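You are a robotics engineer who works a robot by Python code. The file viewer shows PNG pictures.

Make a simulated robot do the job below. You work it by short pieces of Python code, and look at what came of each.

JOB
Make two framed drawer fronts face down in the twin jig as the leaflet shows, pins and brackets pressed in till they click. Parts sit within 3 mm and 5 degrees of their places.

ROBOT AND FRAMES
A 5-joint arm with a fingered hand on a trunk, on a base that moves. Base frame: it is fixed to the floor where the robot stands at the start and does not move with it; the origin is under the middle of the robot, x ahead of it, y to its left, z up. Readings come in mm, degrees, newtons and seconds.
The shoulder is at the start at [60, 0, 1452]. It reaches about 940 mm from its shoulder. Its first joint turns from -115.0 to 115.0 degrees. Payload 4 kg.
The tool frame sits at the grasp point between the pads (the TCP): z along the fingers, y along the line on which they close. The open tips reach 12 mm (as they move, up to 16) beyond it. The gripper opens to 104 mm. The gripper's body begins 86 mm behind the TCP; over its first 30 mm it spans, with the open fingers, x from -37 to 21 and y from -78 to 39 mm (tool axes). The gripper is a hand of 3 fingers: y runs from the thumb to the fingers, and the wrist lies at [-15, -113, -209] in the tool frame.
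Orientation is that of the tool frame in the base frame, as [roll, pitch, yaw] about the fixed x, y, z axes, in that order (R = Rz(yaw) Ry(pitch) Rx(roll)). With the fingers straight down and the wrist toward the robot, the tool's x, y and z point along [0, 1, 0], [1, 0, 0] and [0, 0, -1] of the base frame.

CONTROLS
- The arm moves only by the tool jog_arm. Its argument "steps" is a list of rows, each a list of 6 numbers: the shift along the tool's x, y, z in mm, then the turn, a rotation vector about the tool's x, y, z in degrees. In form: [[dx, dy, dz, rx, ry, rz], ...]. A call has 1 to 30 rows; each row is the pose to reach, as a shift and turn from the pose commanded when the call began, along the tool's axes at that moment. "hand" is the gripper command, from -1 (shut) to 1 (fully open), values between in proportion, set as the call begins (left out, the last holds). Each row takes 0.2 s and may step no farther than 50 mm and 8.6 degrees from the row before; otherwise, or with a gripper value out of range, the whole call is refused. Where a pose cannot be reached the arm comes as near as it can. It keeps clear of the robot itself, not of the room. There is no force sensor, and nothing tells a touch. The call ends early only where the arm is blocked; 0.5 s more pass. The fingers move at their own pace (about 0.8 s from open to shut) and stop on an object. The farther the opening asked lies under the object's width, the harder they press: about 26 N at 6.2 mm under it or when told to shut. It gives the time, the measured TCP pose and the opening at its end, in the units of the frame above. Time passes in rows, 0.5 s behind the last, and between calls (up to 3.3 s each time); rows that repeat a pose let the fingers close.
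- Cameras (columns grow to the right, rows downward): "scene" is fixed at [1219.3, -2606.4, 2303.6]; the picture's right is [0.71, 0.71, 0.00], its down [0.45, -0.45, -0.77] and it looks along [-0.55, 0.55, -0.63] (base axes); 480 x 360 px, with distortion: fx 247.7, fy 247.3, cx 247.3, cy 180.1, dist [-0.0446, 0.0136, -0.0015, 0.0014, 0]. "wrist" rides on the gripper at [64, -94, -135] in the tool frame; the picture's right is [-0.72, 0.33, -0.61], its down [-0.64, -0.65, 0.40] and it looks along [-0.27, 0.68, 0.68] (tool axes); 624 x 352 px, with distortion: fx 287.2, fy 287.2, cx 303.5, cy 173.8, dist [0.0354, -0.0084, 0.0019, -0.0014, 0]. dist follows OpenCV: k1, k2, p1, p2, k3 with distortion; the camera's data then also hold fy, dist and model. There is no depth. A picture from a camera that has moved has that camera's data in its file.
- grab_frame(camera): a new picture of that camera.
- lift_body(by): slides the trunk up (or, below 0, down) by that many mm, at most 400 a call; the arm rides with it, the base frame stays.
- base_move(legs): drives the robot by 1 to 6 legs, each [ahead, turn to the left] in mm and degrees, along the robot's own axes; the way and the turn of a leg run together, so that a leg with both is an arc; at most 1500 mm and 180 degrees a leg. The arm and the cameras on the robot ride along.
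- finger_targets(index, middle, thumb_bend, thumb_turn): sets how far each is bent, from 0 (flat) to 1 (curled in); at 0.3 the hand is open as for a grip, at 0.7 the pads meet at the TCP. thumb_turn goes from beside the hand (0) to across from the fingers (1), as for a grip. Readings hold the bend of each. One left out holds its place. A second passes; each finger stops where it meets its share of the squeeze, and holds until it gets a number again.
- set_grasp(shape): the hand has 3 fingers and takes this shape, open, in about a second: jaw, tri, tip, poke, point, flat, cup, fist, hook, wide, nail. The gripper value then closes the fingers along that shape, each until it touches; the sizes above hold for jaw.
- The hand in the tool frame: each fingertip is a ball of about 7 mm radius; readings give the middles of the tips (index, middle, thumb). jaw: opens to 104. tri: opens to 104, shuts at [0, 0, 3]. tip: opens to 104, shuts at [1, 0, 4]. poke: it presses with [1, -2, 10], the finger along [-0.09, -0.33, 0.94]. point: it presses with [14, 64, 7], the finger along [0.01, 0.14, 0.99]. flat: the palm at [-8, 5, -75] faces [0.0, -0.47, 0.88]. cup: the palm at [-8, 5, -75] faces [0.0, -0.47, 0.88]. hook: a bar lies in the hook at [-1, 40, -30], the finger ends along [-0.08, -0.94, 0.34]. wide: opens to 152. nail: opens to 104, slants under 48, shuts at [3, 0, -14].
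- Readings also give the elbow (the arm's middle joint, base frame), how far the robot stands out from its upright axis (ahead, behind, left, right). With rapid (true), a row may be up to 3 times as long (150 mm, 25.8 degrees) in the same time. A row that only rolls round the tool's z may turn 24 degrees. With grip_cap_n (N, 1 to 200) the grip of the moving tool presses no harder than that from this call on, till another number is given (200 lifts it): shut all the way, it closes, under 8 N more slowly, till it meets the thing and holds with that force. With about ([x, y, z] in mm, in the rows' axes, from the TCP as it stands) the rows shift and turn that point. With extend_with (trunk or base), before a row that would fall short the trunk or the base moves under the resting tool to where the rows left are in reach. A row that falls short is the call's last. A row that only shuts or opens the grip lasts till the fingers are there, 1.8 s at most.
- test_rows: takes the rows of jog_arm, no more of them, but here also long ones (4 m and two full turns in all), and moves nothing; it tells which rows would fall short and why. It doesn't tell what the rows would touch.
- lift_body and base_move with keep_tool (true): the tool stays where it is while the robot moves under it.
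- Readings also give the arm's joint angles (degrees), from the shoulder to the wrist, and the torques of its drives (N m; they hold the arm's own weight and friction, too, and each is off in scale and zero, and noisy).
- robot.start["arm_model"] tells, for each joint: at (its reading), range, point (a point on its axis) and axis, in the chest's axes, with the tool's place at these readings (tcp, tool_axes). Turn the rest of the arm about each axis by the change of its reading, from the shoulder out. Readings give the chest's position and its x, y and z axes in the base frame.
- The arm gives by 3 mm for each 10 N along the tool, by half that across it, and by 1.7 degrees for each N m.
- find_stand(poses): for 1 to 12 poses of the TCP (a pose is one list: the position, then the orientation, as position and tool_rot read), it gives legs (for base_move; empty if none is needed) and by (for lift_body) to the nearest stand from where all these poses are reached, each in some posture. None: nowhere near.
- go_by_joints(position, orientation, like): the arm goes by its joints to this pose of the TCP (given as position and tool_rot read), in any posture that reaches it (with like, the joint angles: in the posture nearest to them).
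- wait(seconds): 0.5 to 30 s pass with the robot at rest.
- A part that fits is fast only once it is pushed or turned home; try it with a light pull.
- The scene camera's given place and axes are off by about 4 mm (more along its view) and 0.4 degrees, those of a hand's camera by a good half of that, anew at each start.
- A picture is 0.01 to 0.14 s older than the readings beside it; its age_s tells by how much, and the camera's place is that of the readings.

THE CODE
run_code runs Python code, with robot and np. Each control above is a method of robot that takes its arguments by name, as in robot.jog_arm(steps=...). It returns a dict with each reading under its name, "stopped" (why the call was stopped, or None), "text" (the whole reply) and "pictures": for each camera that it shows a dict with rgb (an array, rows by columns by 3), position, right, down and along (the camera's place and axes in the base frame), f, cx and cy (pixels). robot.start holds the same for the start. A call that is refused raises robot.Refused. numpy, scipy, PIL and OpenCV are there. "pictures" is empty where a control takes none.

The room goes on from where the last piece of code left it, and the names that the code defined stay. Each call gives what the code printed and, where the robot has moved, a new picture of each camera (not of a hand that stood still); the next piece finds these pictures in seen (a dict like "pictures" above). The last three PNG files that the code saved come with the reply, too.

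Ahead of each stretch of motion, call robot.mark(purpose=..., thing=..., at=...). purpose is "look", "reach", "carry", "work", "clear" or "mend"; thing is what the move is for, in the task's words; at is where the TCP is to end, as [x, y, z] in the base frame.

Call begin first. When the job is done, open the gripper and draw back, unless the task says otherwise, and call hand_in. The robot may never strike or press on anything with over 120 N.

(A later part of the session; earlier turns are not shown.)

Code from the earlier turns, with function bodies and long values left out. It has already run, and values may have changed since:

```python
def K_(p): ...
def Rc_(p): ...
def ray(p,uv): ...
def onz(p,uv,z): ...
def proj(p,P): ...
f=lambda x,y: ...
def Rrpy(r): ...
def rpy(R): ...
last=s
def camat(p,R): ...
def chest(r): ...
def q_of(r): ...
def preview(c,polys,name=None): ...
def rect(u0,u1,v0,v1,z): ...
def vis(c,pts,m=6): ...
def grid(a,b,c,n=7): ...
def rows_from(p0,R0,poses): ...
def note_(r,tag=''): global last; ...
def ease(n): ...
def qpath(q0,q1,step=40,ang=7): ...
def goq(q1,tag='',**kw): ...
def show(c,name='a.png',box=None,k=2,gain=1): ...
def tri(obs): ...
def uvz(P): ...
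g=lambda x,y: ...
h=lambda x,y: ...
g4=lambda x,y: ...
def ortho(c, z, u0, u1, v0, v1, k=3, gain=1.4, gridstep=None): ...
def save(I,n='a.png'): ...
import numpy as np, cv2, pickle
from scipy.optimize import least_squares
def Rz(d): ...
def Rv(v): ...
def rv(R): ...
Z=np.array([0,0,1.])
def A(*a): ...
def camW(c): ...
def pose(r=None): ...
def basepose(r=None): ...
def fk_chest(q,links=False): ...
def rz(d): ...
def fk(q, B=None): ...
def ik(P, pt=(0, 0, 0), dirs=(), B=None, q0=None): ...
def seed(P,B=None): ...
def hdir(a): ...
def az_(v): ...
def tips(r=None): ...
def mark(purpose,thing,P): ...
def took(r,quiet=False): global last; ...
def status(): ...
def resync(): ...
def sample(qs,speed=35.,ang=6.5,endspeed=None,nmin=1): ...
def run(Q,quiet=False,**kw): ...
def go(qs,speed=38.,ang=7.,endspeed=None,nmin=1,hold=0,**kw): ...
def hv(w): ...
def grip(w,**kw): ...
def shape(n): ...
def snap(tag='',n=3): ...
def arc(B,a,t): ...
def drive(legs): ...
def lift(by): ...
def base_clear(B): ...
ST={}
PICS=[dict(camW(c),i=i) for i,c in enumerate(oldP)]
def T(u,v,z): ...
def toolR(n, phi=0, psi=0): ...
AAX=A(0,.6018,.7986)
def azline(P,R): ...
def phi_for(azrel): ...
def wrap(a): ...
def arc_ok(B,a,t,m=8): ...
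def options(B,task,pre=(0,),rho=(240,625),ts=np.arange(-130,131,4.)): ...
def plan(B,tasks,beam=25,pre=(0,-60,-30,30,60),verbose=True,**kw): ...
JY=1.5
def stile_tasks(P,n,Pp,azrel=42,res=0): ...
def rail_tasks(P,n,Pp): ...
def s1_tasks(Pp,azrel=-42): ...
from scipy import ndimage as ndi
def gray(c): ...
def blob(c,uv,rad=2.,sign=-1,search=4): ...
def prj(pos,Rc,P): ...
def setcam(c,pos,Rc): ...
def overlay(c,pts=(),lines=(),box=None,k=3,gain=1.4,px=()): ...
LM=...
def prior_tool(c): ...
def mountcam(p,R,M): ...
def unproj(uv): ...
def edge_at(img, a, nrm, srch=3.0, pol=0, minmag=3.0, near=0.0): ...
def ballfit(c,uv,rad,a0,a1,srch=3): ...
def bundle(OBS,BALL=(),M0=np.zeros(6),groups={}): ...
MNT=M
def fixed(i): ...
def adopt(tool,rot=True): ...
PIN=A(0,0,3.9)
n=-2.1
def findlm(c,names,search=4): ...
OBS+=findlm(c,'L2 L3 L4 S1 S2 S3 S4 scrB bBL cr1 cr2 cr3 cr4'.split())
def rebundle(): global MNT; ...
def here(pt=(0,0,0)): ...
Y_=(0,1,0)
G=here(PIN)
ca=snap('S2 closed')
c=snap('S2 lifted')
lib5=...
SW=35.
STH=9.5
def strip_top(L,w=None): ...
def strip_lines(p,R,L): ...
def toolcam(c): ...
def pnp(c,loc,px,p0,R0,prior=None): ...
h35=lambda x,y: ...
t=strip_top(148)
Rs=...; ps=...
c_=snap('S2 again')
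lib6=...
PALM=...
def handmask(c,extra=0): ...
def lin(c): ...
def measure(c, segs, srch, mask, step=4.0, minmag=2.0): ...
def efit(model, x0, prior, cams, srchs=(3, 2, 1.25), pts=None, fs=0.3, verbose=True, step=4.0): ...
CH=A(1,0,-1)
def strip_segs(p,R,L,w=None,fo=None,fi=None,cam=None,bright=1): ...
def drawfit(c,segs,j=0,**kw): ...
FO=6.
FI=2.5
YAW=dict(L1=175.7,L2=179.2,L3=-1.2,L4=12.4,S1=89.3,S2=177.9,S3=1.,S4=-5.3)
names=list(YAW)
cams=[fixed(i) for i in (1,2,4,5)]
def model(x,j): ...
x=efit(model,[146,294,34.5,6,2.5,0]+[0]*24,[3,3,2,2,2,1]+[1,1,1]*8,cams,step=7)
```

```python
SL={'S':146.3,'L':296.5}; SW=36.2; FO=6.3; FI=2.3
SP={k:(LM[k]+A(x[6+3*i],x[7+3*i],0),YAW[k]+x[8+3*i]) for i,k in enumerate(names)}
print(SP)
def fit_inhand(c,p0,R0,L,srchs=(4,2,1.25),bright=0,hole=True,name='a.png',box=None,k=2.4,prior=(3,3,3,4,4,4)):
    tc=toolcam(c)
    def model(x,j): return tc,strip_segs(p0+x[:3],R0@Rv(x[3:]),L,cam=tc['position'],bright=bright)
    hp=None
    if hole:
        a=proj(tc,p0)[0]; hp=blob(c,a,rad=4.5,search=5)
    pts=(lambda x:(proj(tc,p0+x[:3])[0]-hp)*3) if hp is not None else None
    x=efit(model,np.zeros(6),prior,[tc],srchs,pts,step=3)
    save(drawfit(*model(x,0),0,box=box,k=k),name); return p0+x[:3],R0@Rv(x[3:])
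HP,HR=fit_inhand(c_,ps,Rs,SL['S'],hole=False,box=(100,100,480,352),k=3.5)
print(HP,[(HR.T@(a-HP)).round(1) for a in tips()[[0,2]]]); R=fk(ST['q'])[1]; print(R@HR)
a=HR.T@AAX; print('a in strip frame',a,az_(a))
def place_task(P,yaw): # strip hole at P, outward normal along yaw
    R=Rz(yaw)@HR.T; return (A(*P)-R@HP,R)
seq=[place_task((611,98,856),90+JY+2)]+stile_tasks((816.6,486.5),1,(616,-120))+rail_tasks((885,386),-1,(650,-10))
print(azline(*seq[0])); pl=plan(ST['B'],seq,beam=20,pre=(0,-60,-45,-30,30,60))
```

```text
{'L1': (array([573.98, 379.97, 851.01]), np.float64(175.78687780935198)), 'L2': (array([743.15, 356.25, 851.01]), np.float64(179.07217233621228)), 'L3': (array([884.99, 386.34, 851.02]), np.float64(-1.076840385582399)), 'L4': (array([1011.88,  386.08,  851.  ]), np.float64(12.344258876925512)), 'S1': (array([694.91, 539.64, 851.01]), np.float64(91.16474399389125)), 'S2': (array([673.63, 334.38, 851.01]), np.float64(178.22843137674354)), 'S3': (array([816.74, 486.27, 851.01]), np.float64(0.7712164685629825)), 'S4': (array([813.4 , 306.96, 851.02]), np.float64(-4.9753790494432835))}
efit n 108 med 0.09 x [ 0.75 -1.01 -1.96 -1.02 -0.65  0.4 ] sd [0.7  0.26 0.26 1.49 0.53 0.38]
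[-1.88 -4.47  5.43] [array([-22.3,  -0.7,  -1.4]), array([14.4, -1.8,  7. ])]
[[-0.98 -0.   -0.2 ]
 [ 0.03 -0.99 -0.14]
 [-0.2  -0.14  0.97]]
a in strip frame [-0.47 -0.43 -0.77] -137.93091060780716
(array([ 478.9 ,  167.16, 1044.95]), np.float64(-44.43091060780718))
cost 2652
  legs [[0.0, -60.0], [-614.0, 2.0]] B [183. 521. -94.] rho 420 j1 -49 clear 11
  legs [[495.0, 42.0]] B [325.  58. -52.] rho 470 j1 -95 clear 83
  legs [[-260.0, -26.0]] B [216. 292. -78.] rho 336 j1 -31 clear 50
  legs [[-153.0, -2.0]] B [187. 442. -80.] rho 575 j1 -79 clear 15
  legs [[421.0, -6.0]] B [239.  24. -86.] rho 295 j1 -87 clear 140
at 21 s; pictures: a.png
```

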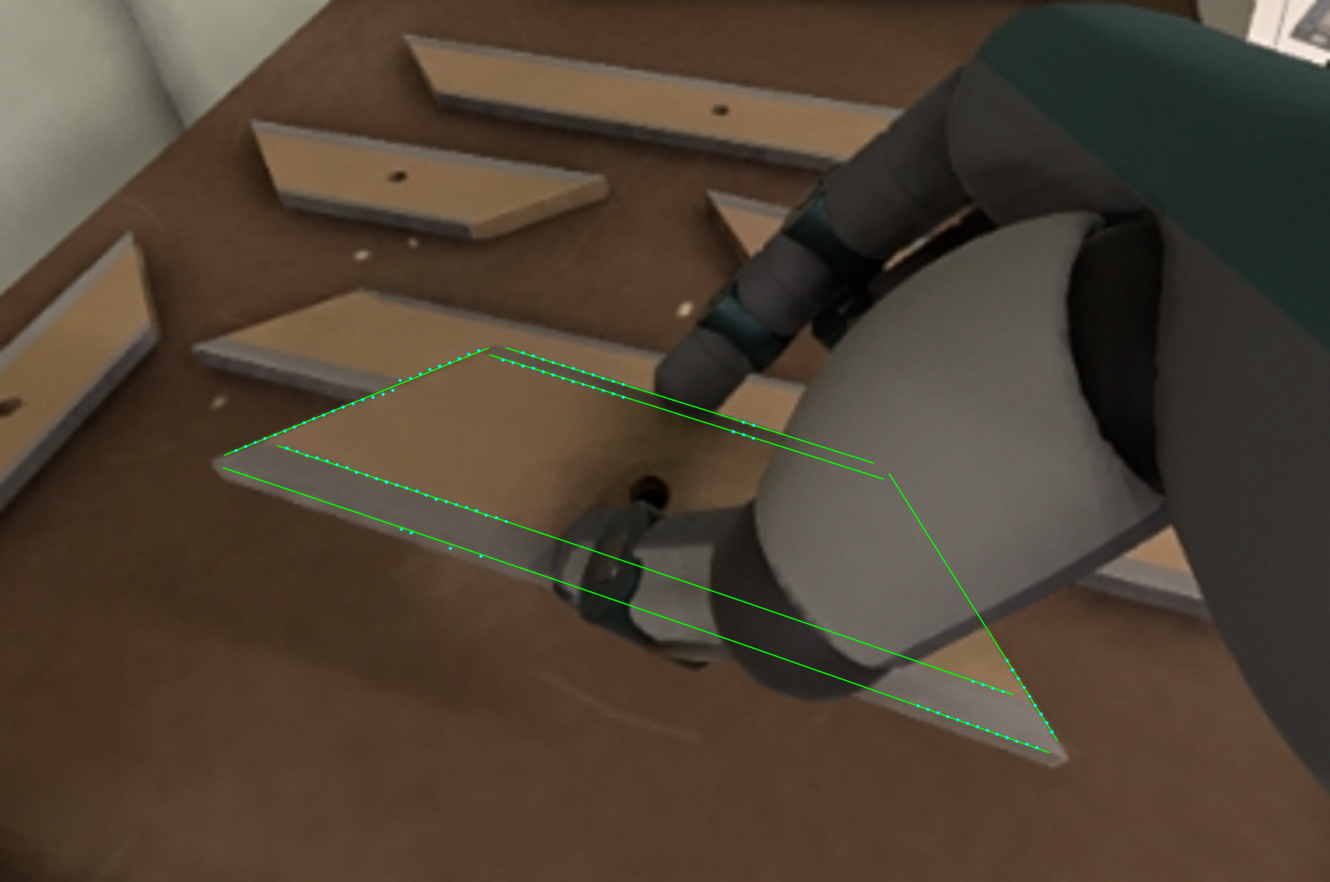

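```python
seq[0]=place_task((611,84,856),90+JY+3)
pl=plan(ST['B'],seq,beam=20,pre=(0,-60,-50,-40,30,60))
drive(pl[0][2]); print(last['fingertips'])
c=snap('carry S2'); show(c,'a.png',k=2.5,gain=1.3)
```

```text
cost 2609
  legs [[0.0, -60.0], [-602.0, 6.0]] B [161. 511. -90.] rho 436 j1 -46 clear 31
  legs [[500.0, 34.0]] B [306.  39. -56.] rho 501 j1 -99 clear 100
  legs [[-313.0, -22.0]] B [184. 325. -78.] rho 383 j1 -31 clear 59
  legs [[-119.0, 2.0]] B [157. 442. -76.] rho 600 j1 -75 clear 45
  legs [[424.0, -10.0]] B [224.  24. -86.] rho 309 j1 -87 clear 154
base [ 161.   513.4  -89.6 1232.2] off [-0.1  2.9  0.3  0.5]
t 27.4 tcp [822.4 328.1 929.5] read-cmd [-0.6  2.  -3.7] [ 0.1  0.  -0.1] dq [-0.2  0.5 -0.  -0.6 -0. ] w 22.6 cz 1232.2 tq [ -0.46 -20.41  -7.37  -0.73   0.08]
[[0.2, 18.2, 3.7], [-9.6, -1.9, -58.7], [1.4, -20.0, 2.8]]
at 27 s; pictures: scene, wrist, a.png
```

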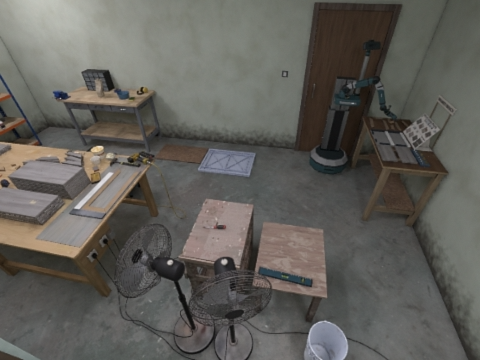

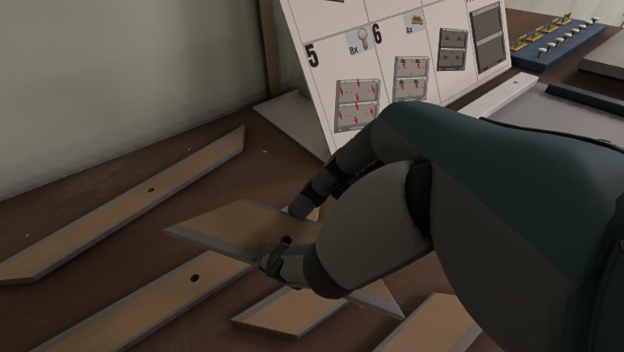

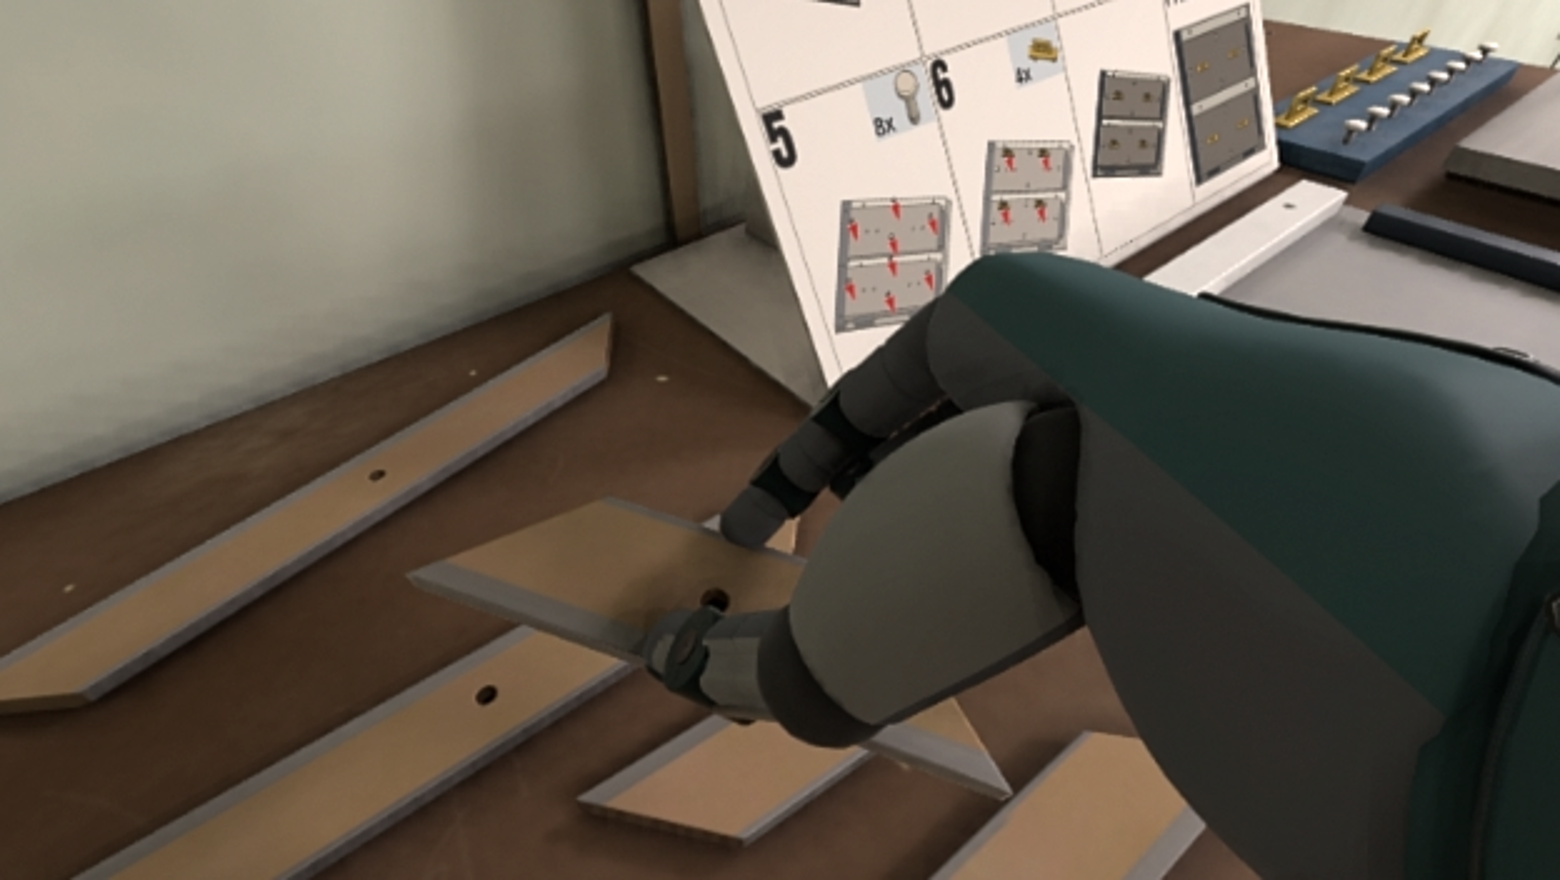

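```python
c8=c
HP,HR=fit_inhand(c,HP,HR,SL['S'],hole=False,name='b.png',box=(100,100,480,352),k=2.5)
ST['dp']=A(0,0,-1); ST['dR']=np.eye(3)
def ikpart(P,yaw=None,wy=.05,wz=1.,q0=None):
    d=[(HR[:,2],Z,wz)]
    if yaw is not None: d.append((HR[:,0],hdir(yaw),wy))
    return ik(np.array(P,float),HP,d,q0=q0)
def partpose(q=None):
    p,R=fk(ST['q'] if q is None else q); P=p+R@HP; Rr=R@HR; return P,Rr
def pp(q=None):
    P,Rr=partpose(q); print('part',P.round(1),'yaw',az_(Rr[:,0]).round(2),'tilt (x up, y up)',np.degrees(np.arcsin(Rr[2,:2])).round(1))
q1=ikpart((611,84,900),90+JY); pp(q1); print(q1)
go([ikpart((660,150,925),q0=q1),q1])
c=snap('over near bay'); show(c,'a.png',k=2.5,gain=1.3)
```

```text
efit n 127 med 0.17 x [-0.82  1.31  0.83  0.26 -1.78 -0.74] sd [0.73 0.29 0.28 1.59 0.57 0.45]
part [611.  84. 900.] yaw 94.84 tilt (x up, y up) [ 0. -0.]
[-46.1   51.4  110.81 -23.36  57.23]
t 30.3 tcp [612.3  81.3 903.2] read-cmd [ 2.3  1.6 -2.9] [-0.1 -0.3  0.1] dq [-0.2  0.7 -0.1 -0.7  0.1] w 23.1 cz 1232.2 tq [  0.26 -17.97  -6.42  -0.49   0.08]
at 30 s; pictures: scene, wrist, b.png, a.png
```

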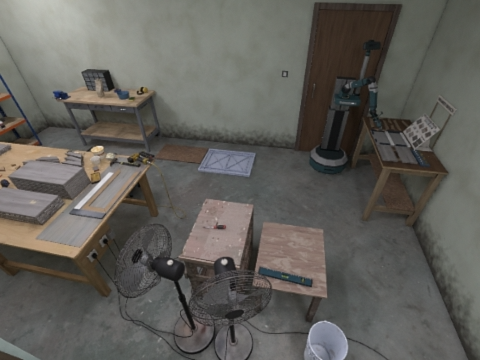

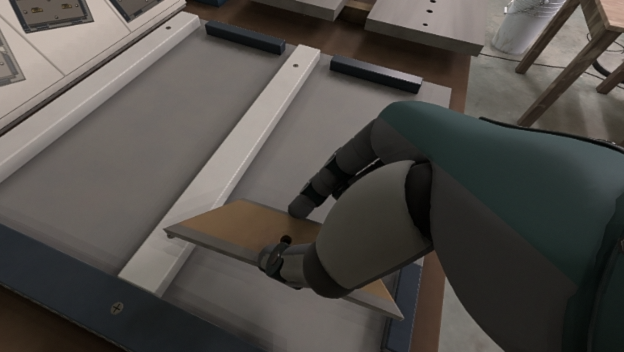

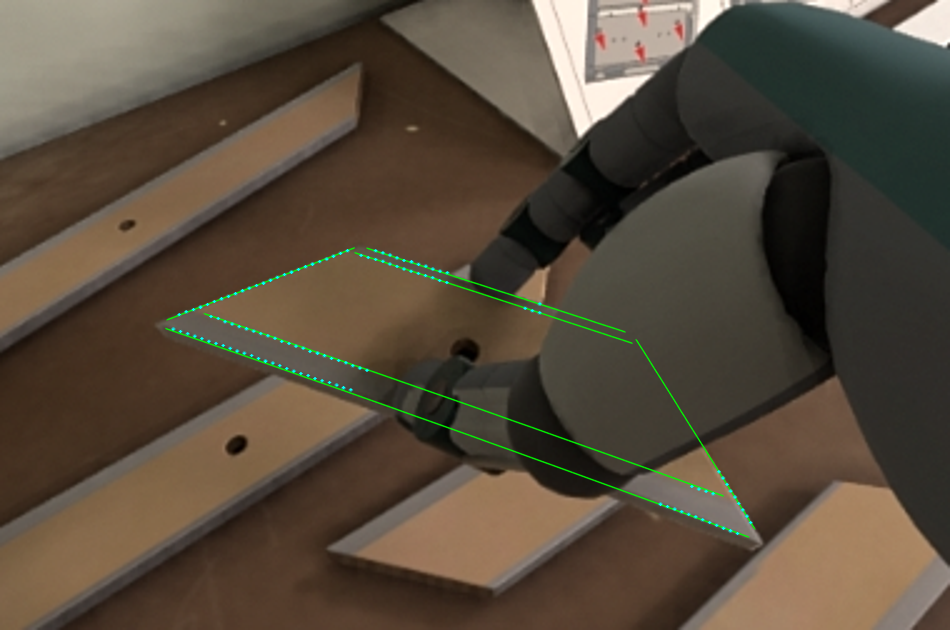

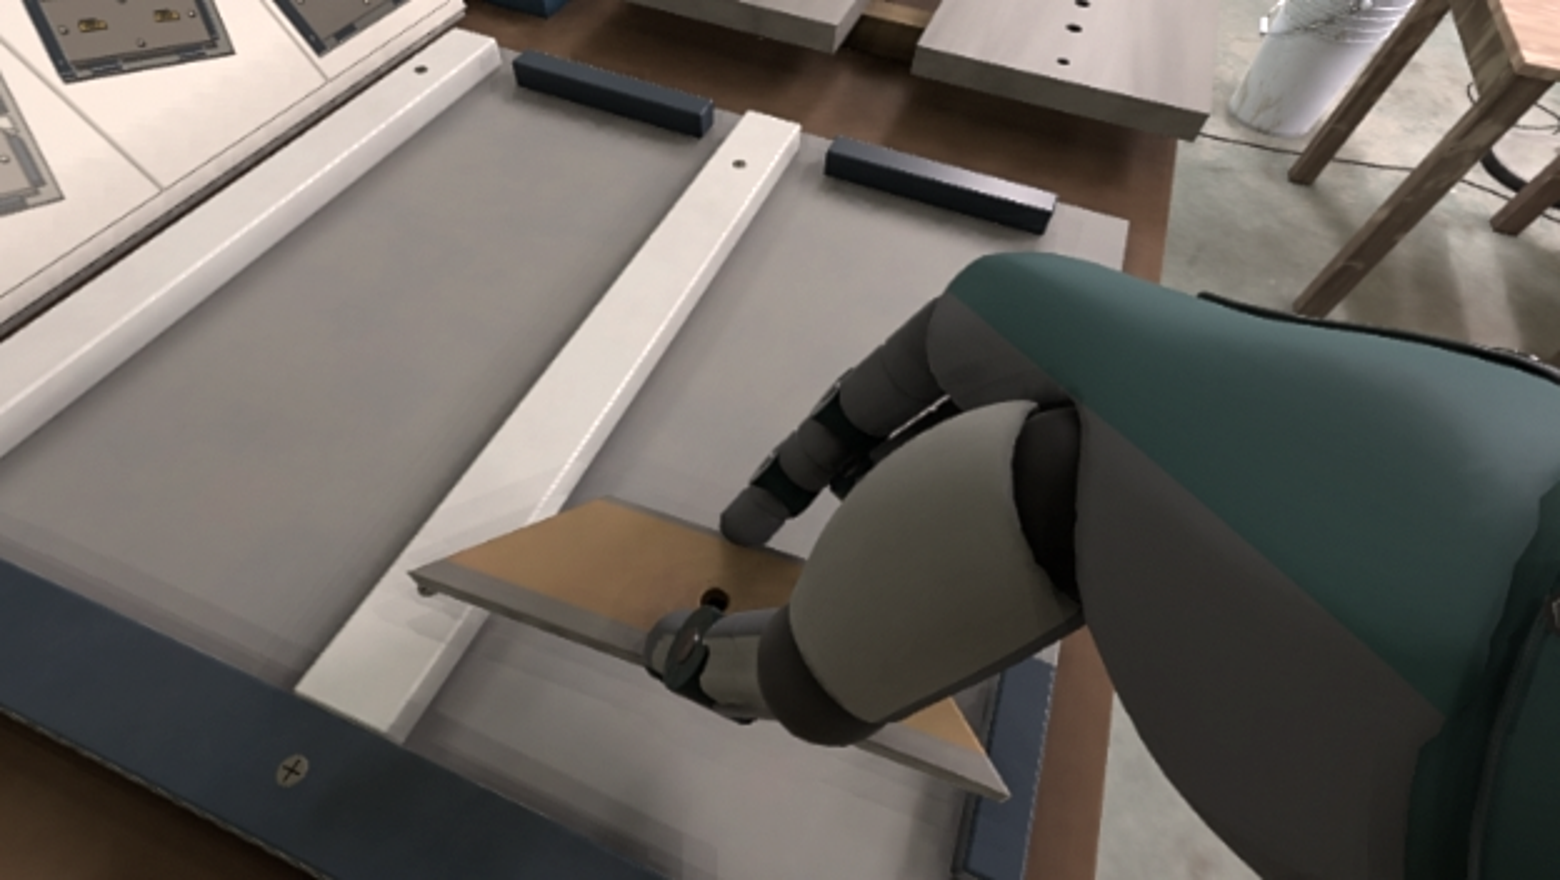

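```python
c9=c; print(c8['i'],c9['i'])
OBS+=findlm(c8,'L3 L4 bBR cr1'.split())+findlm(c9,'bBR bMR'.split())
for i,a in ((0,(240,618)),(9,(292,770))): OBS.append((i if i==0 else c9['i'],'fM',A(*g(*a))))
for i,a in ((0,(275,448)),(1,(754,273)),(2,(627,472)),(5,(1379,258))): OBS.append((i,'fB',A(*g(*a))))
o=rebundle(); print({k:LM[k].round(1).tolist() for k in 'L3 bBL bBR bML bMR fB fM scrB'.split()})
JP=dict(u0=684.,v0=142.,yaw=1.15,zp=846.,zb=861.5,zf=861.5,zs=858.,wb=26.,ub=176.,Lb=300.,Wn=150.,ws=12.,wf=30.,bl=318.,s0=10.,s1=130.,f0=36.,f1=96.)
def Jw(x,y,z,J=None):
    J=J or JP; return A(J['u0'],J['v0'],0)+rz(J['yaw'])@A(x,y,z)
def boxes(J):
    return dict(fence=(-J['Wn']-14,J['ub']+J['wb'],0,J['wf'],J['zf']),barM=(0,J['wb'],-J['bl'],0,J['zb']),barB=(J['ub'],J['ub']+J['wb'],-J['bl'],0,J['zb']),
      stopN=(-J['s1'],-J['s0'],-J['Lb']-J['ws'],-J['Lb'],J['zs']),stopF=(J['ub']-J['s1'],J['ub']-J['s0'],-J['Lb']-J['ws'],-J['Lb'],J['zs']),
      frontL=(-J['Wn']-J['ws'],-J['Wn'],-J['f1'],-J['f0'],J['zs']),frontR=(-J['Wn']-J['ws'],-J['Wn'],-J['Lb']+J['f0'],-J['Lb']+J['f1'],J['zs']))
def jig_lines(J=None):
    J=J or JP; Ls=[]
    for x0,x1,y0,y1,z in boxes(J).values():
        for zz in (z,J['zp']): Ls.append([Jw(a,b,zz,J) for a,b in ((x0,y0),(x1,y0),(x1,y1),(x0,y1),(x0,y0))])
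    return Ls
save(overlay(fixed(c9),lines=jig_lines(),k=2.6),'a.png'); save(overlay(fixed(0),lines=jig_lines(),box=(40,140,400,352),k=4),'b.png')
```

```text
9 10
[('L3', [0.3, 0.8]), ('L4', [0.5, 0.3]), ('bBR', [0.1, 0.5]), ('cr1', [0.1, -0.1])]
[('bBR', [-0.1, -0.8]), ('bMR', [-0.7, -0.6])]
mount [-1.3   1.7   1.04 -0.27 -0.08  0.14] +- [0.54 0.64 0.86 0.1  0.08 0.12] rms 0.31
{'L3': [884.6, 386.2, 850.8], 'bBL': [874.3, 105.0, 861.3], 'bBR': [879.4, -125.2, 861.3], 'bML': [698.3, 101.7, 861.3], 'bMR': [703.3, -128.4, 861.3], 'fB': [856.9, 157.2, 861.9], 'fM': [697.1, 154.5, 862.1], 'scrB': [1070.3, 547.5, 841.5]}
at 30 s; pictures: a.png, b.png
```

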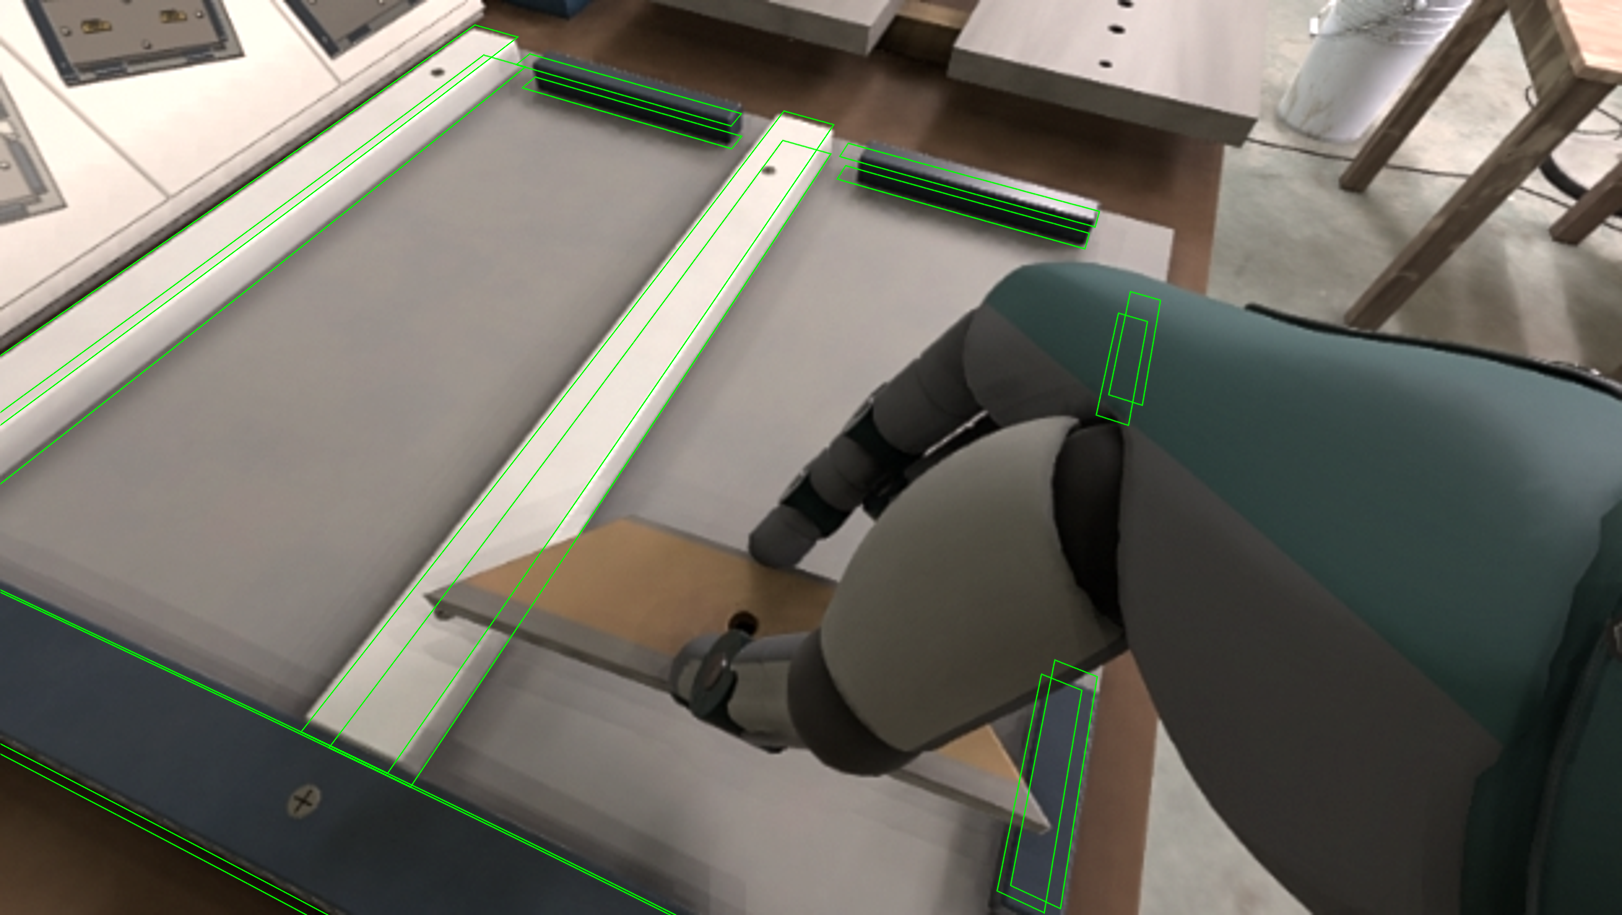

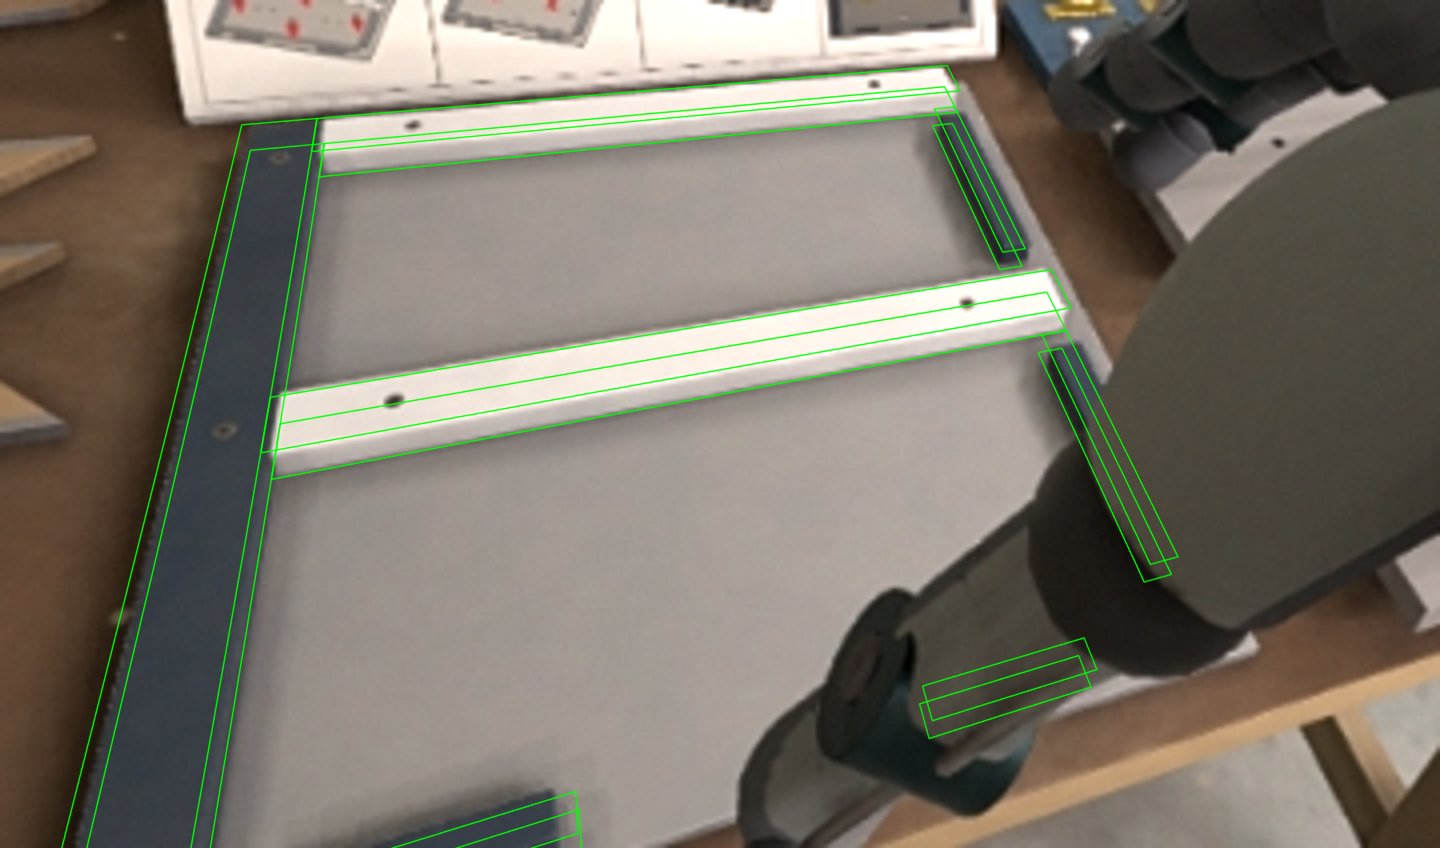

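```python
lib7=r'''
def box_segs(J,cam,only=None,nobase=False):
    S=[]; cj=rz(-J['yaw'])@(cam-A(J['u0'],J['v0'],0)); Rj=rz(J['yaw']); o=A(J['u0'],J['v0'],0)
    for n_,(x0,x1,y0,y1,z) in boxes(J).items():
        if only and n_ not in only: continue
        pol=1 if n_.startswith('bar') else -1
        for si,(a,b,nr) in enumerate([((x0,y0),(x1,y0),A(0,-1)),((x1,y0),(x1,y1),A(1,0)),((x1,y1),(x0,y1),A(0,1)),((x0,y1),(x0,y0),A(-1,0))]):
            if n_=='fence' and si!=0: continue
            if n_.startswith('bar') and si==2: continue
            if n_=='barB' and si==1: continue
            a,b=A(*a),A(*b); d=(b-a)/np.linalg.norm(b-a); a=a+d*2; b=b-d*2
            facing=(cj[:2]-a)@nr>0
            if facing and nobase: continue
            zz=J['zp'] if facing else z-.3; ins=0 if facing else .3
            S.append((o+Rj@A(*(a-nr*ins),zz),o+Rj@A(*(b-nr*ins),zz),pol))
    return S
def partmask(c,polys,dil=3):
    m=np.zeros((352,624),np.uint8)
    for P in polys:
        P=np.array(P,float); P=np.concatenate([np.linspace(a,b,12) for a,b in zip(P,np.roll(P,-1,0))]); Q=(P-c['position'])@Rc_(c).T; ok=(Q[:,2]>5)&(np.hypot(Q[:,0],Q[:,1])<2*Q[:,2])
        if ok.sum()>2: cv2.fillConvexPoly(m,cv2.convexHull(prj(c['position'],Rc_(c),P[ok]).round().astype(np.int32)),1)
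    return ndi.binary_dilation(m,iterations=dil) if dil else m>0
def strip_solid(p,R,L): t=strip_top(L)[:4]; return np.r_[t,t-A(0,0,STH)]@R.T+p
def withtool(c,x):
    p,R=c.get('tool',None) or prior_tool(c); return setcam(c,*mountcam(p+x[:3],Rv(x[3:6])@R,MNT))
'''
open('lib7.py','w').write(lib7); exec(lib7)
JP.update(v0=139.8,u0=685.,Lb=300.,s0=16.,s1=132.,f0=33.,f1=92.,zs=860.,wb=25.,Wn=151.)
keys=list(JP); vi=[0,1,2,5,9,10]; cams=[dict(PICS[i]) for i in vi]
for cc in cams:
    cc['mask']=handmask(cc)
    if cc['i']>=9: cc['mask']|=partmask(toolcam(cc),[strip_solid(HP,HR,SL['S'])])
def model(x,j):
    J=dict(zip(keys,x)); cc=withtool(cams[j],x[len(keys)+6*j:]); return cc,box_segs(J,withtool(cams[j],np.zeros(6))['position'])
def pts(x):
    r=[]
    for j,i in enumerate(vi):
        oo=[o for o in OBS if o[0]==i and o[1][:2]!='cr']; cc=withtool(cams[j],x[len(keys)+6*j:])
        r.append((prj(cc['position'],Rc_(cc),np.array([LM[o[1]] for o in oo]))-np.array([o[2] for o in oo])).ravel()*2)
    return np.concatenate(r)
x=efit(model,[JP[k] for k in keys]+[0]*6*len(vi),[3,3,.5,2,.5,.5]+[3]*12+[.5,.5,.5,.08,.08,.08]*len(vi),cams,srchs=(4,2.5,1.5),pts=pts,verbose=False,step=5)
print({k:(round(a,2),round(b,2)) for k,a,b in zip(keys,x.tolist(),efit.sd.tolist())}); print(x[len(keys):].reshape(-1,6))
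save(drawfit(*model(x,5),5,k=2.6),'a.png'); save(drawfit(*model(x,0),0,box=(40,140,400,352),k=4),'b.png')
```

```text
{'u0': (683.25, 0.24), 'v0': (139.94, 0.16), 'yaw': (1.13, 0.05), 'zp': (848.18, 0.31), 'zb': (861.34, 0.4), 'zf': (861.32, 0.28), 'zs': (862.38, 0.72), 'wb': (28.84, 0.31), 'ub': (176.47, 0.26), 'Lb': (297.41, 0.43), 'Wn': (147.53, 0.28), 'ws': (13.1, 0.33), 'wf': (30.0, 3.0), 'bl': (313.74, 0.75), 's0': (16.0, 3.0), 's1': (132.0, 3.0), 'f0': (33.0, 3.0), 'f1': (92.93, 1.25)}
[[ 0.13  0.04 -0.04  0.01  0.01  0.  ]
 [ 0.    0.1  -0.1  -0.   -0.01  0.  ]
 [ 0.04 -0.3   0.09  0.01 -0.01  0.03]
 [-0.01 -0.   -0.03  0.01  0.   -0.01]
 [ 0.04 -0.02  0.03 -0.01  0.    0.01]
 [-0.16  0.23  0.25 -0.06  0.08 -0.  ]]
at 30 s; pictures: a.png, b.png
```

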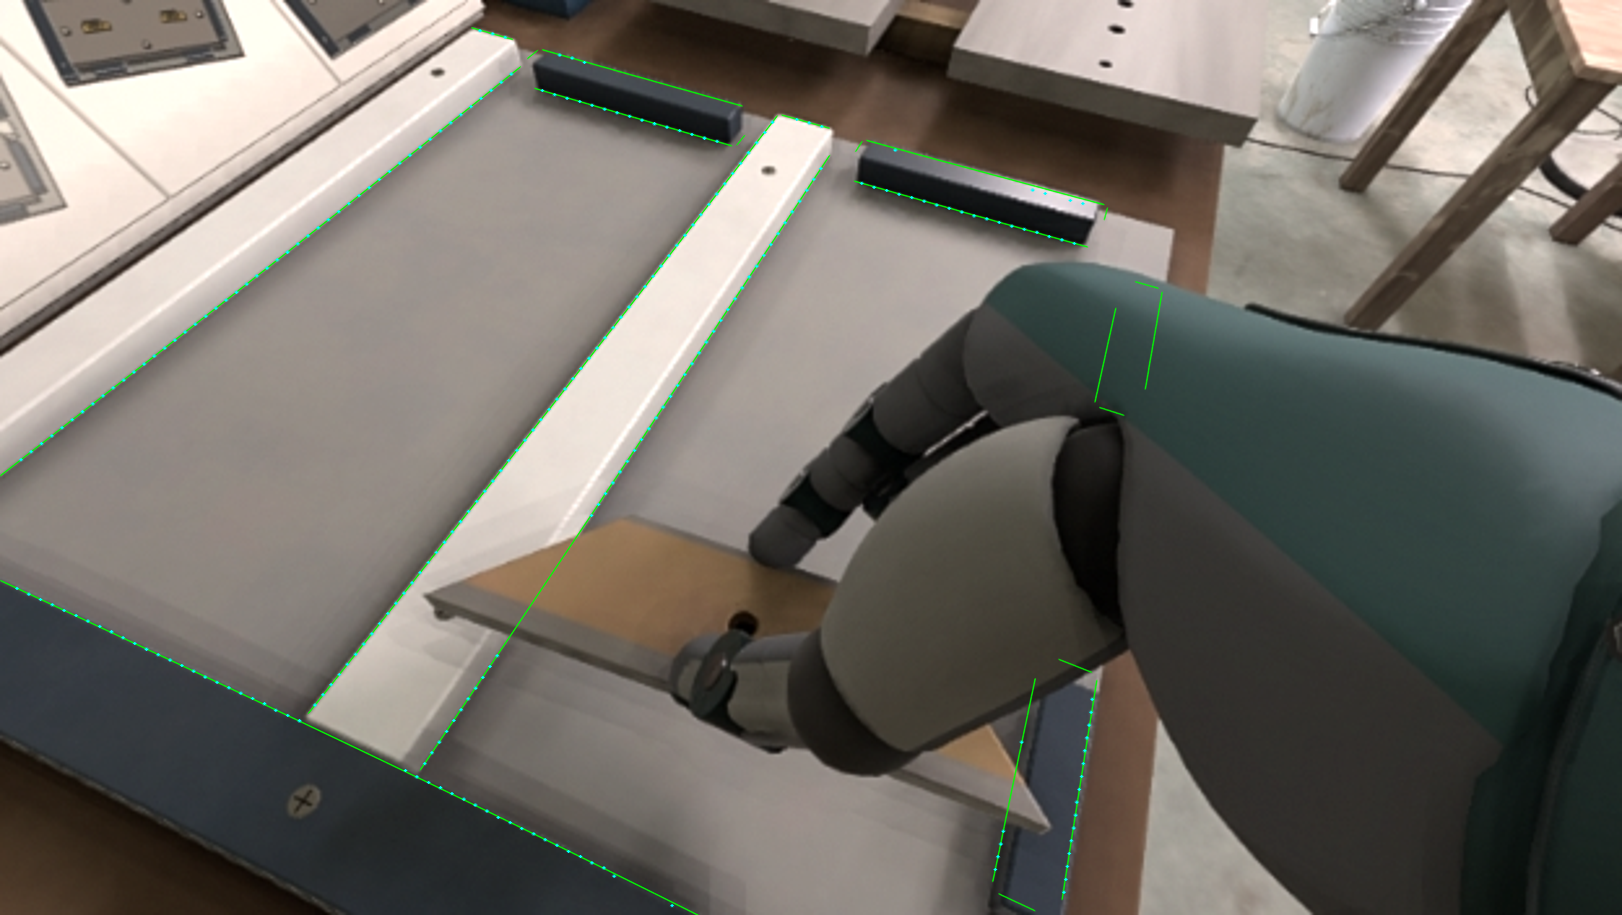

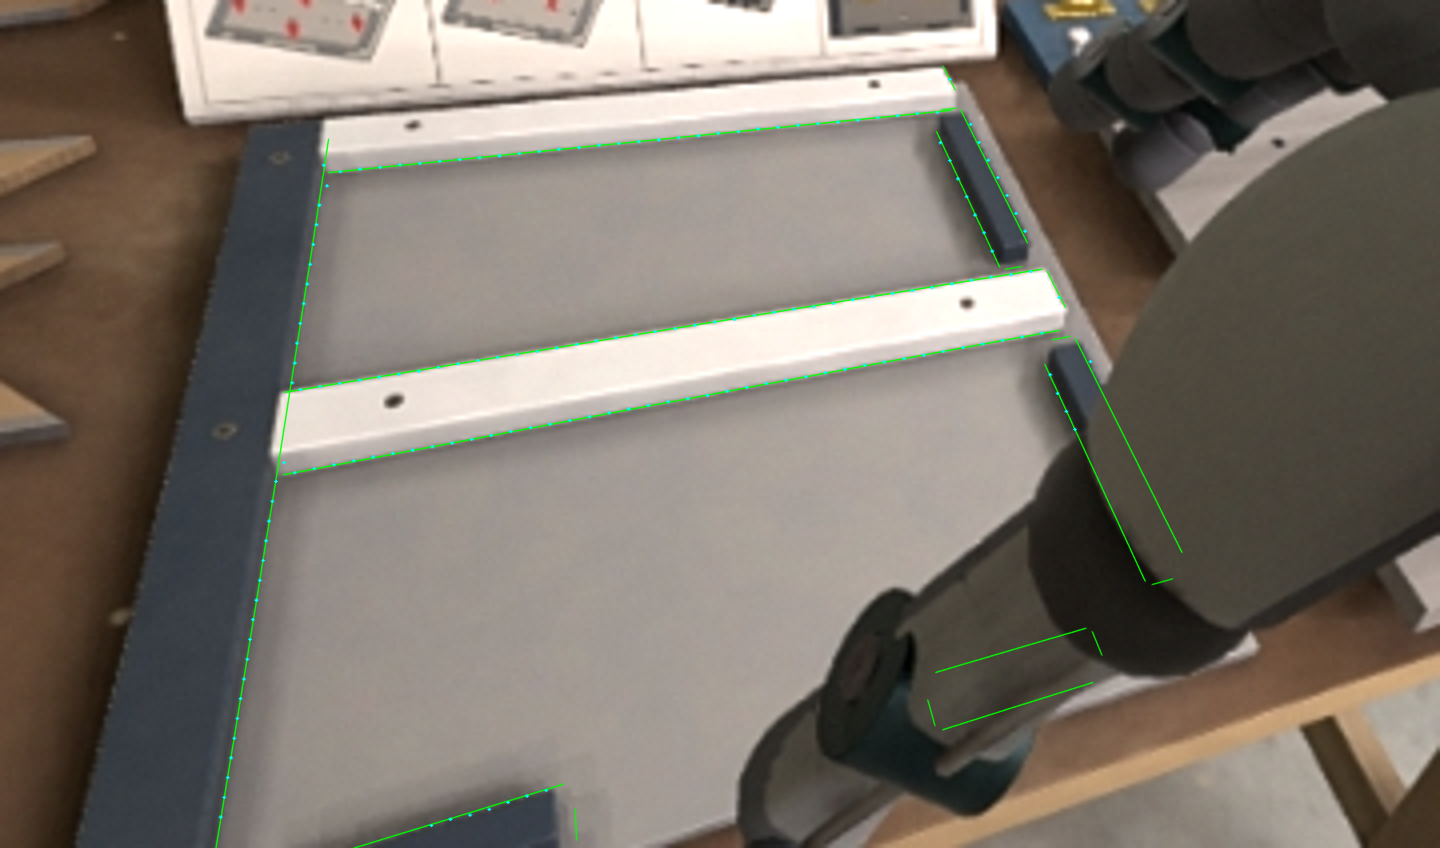

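```python
JP=dict(zip(keys,x[:len(keys)])); JP.update(wb=28.4,zs=861.4,ws=12.,s0=17.,s1=131.,f0=33.,f1=90.)
for j,i in enumerate(vi):
    p,R=PICS[i]['tool']; d=x[len(keys)+6*j:]; PICS[i]['tool']=(p+d[:3],Rv(d[3:6])@R)
def toJ(P): return rz(-JP['yaw'])@(np.array(P)-A(JP['u0'],JP['v0'],0))
def localize(c,lms=(),polys_tool=(),polys=(),only=None,extra=None,srchs=(4,2,1.25),name=None,k=2.5,box=None,nobase=False,sig=1.2):
    c.pop('tool',None); cc=dict(c); cc['mask']=handmask(c)
    if len(polys_tool): cc['mask']|=partmask(toolcam(c),polys_tool)
    if len(polys): cc['mask']|=partmask(fixed(c),polys,4)
    oo=findlm(c,lms) if len(lms) else []; cp=fixed(c)['position']
    sg=(box_segs(JP,cp,only,nobase) if only!=[] else [])+(extra(cp) if extra else [])
    model=lambda x,j:(withtool(cc,x),sg)
    def pts(x):
        c_=withtool(cc,x); return (prj(c_['position'],Rc_(c_),np.array([LM[o[1]] for o in oo]))-np.array([o[2] for o in oo])).ravel()*2
    x=efit(model,np.zeros(6),[sig]*3+[.13]*3,[cc],srchs,pts if oo else None)
    p,R=prior_tool(c); c['tool']=(p+x[:3],Rv(x[3:])@R)
    if name: save(drawfit(*model(x,0),0,k=k,box=box),name)
    return c['tool']
HP,HR=fit_inhand(c9,HP,HR,SL['S'],hole=False,name='b.png',box=(100,100,480,352),k=2.5)
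adopt(c9['tool']); pp(); JY=JP['yaw']
def strip_in_J(P,Rr,L): print('corners in jig frame',[toJ(a).round(1).tolist() for a in strip_top(L)[:4]@Rr.T+P])
Pt=Jw(-73.5,-35,857.5)
q1=ikpart(Pt+Z*15,90+JY); pp(q1); strip_in_J(*partpose(q1),SL['S'])
```

```text
efit n 126 med 0.14 x [ 0.74  0.08  0.23  1.82 -0.63 -1.05] sd [0.84 0.36 0.34 1.6  0.51 0.46]
dp [ 2.1  1.9 -2. ] dR [-0.22 -0.17  0.05]
part [613.8  85.8 899.2] yaw 93.83 tilt (x up, y up) [0.4 1.7]
part [610.5 103.5 872.5] yaw 93.82 tilt (x up, y up) [ 0. -0.]
corners in jig frame [[-147.4, -20.4, 872.5], [-109.6, -54.8, 872.5], [-35.7, -51.3, 872.5], [-1.3, -13.5, 872.5]]
at 30 s; pictures: b.png
```

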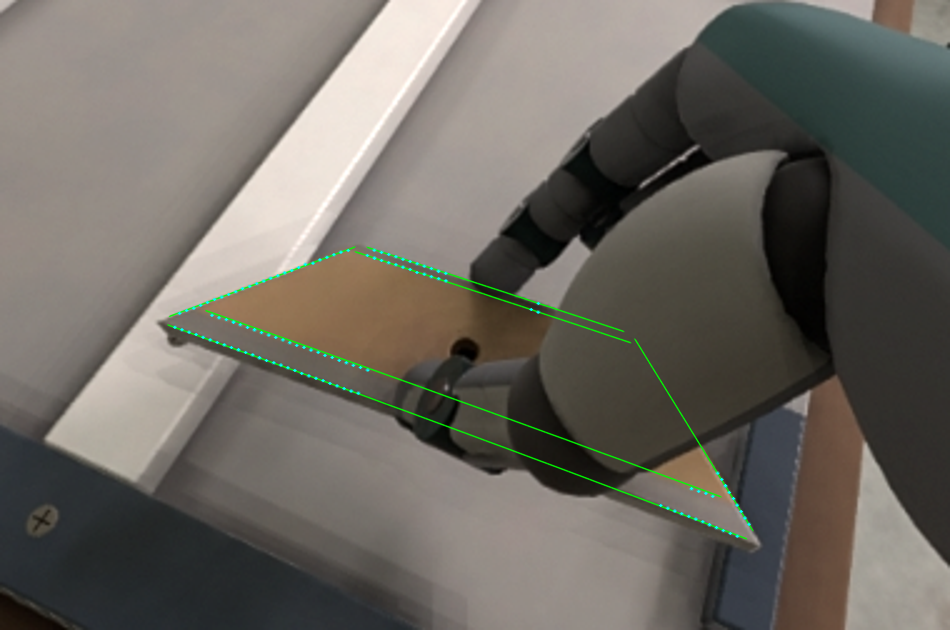

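```python
Pt=Jw(-74,-35,857.5)
go([ikpart(Pt+Z*15,90+JY)],speed=15,endspeed=4)
c=snap('S2 above')
HP,HR=fit_inhand(c,HP,HR,SL['S'],hole=False,name='b.png',box=(100,100,480,352),k=2.5)
adopt(localize(c,['bBR','bMR'],polys_tool=[strip_solid(HP,HR,SL['S'])],name='a.png')); pp(); strip_in_J(*partpose(),SL['S'])
```

```text
t 31.6 tcp [607.7  98.5 876.9] read-cmd [-0.3 -0.8 -1.4] [ 0.3  0.1 -0. ] dq [-0.2  0.7 -0.3 -0.5  0.2] w 23.1 cz 1232.2 tq [  0.05 -18.14  -5.18  -0.63   0.07]
efit n 127 med 0.16 x [ 0.42 -0.29 -0.19  0.58  0.2  -0.15] sd [0.93 0.41 0.37 1.73 0.58 0.5 ]
[('bMR', [0.9, 0.0])]
efit n 340 med 0.13 x [ 0.22  0.75  0.44  0.02 -0.06  0.08] sd [0.13 0.09 0.21 0.04 0.03 0.03]
dp [ 1.8  1.5 -2.1] dR [-0.04 -0.17  0.03]
part [609.9 103.3 872.8] yaw 93.61 tilt (x up, y up) [-0.   0.6]
corners in jig frame [[-147.9, -20.3, 873.5], [-110.2, -54.9, 873.2], [-36.3, -51.7, 872.5], [-1.7, -14.0, 872.1]]
at 32 s; pictures: scene, wrist, b.png, a.png
```

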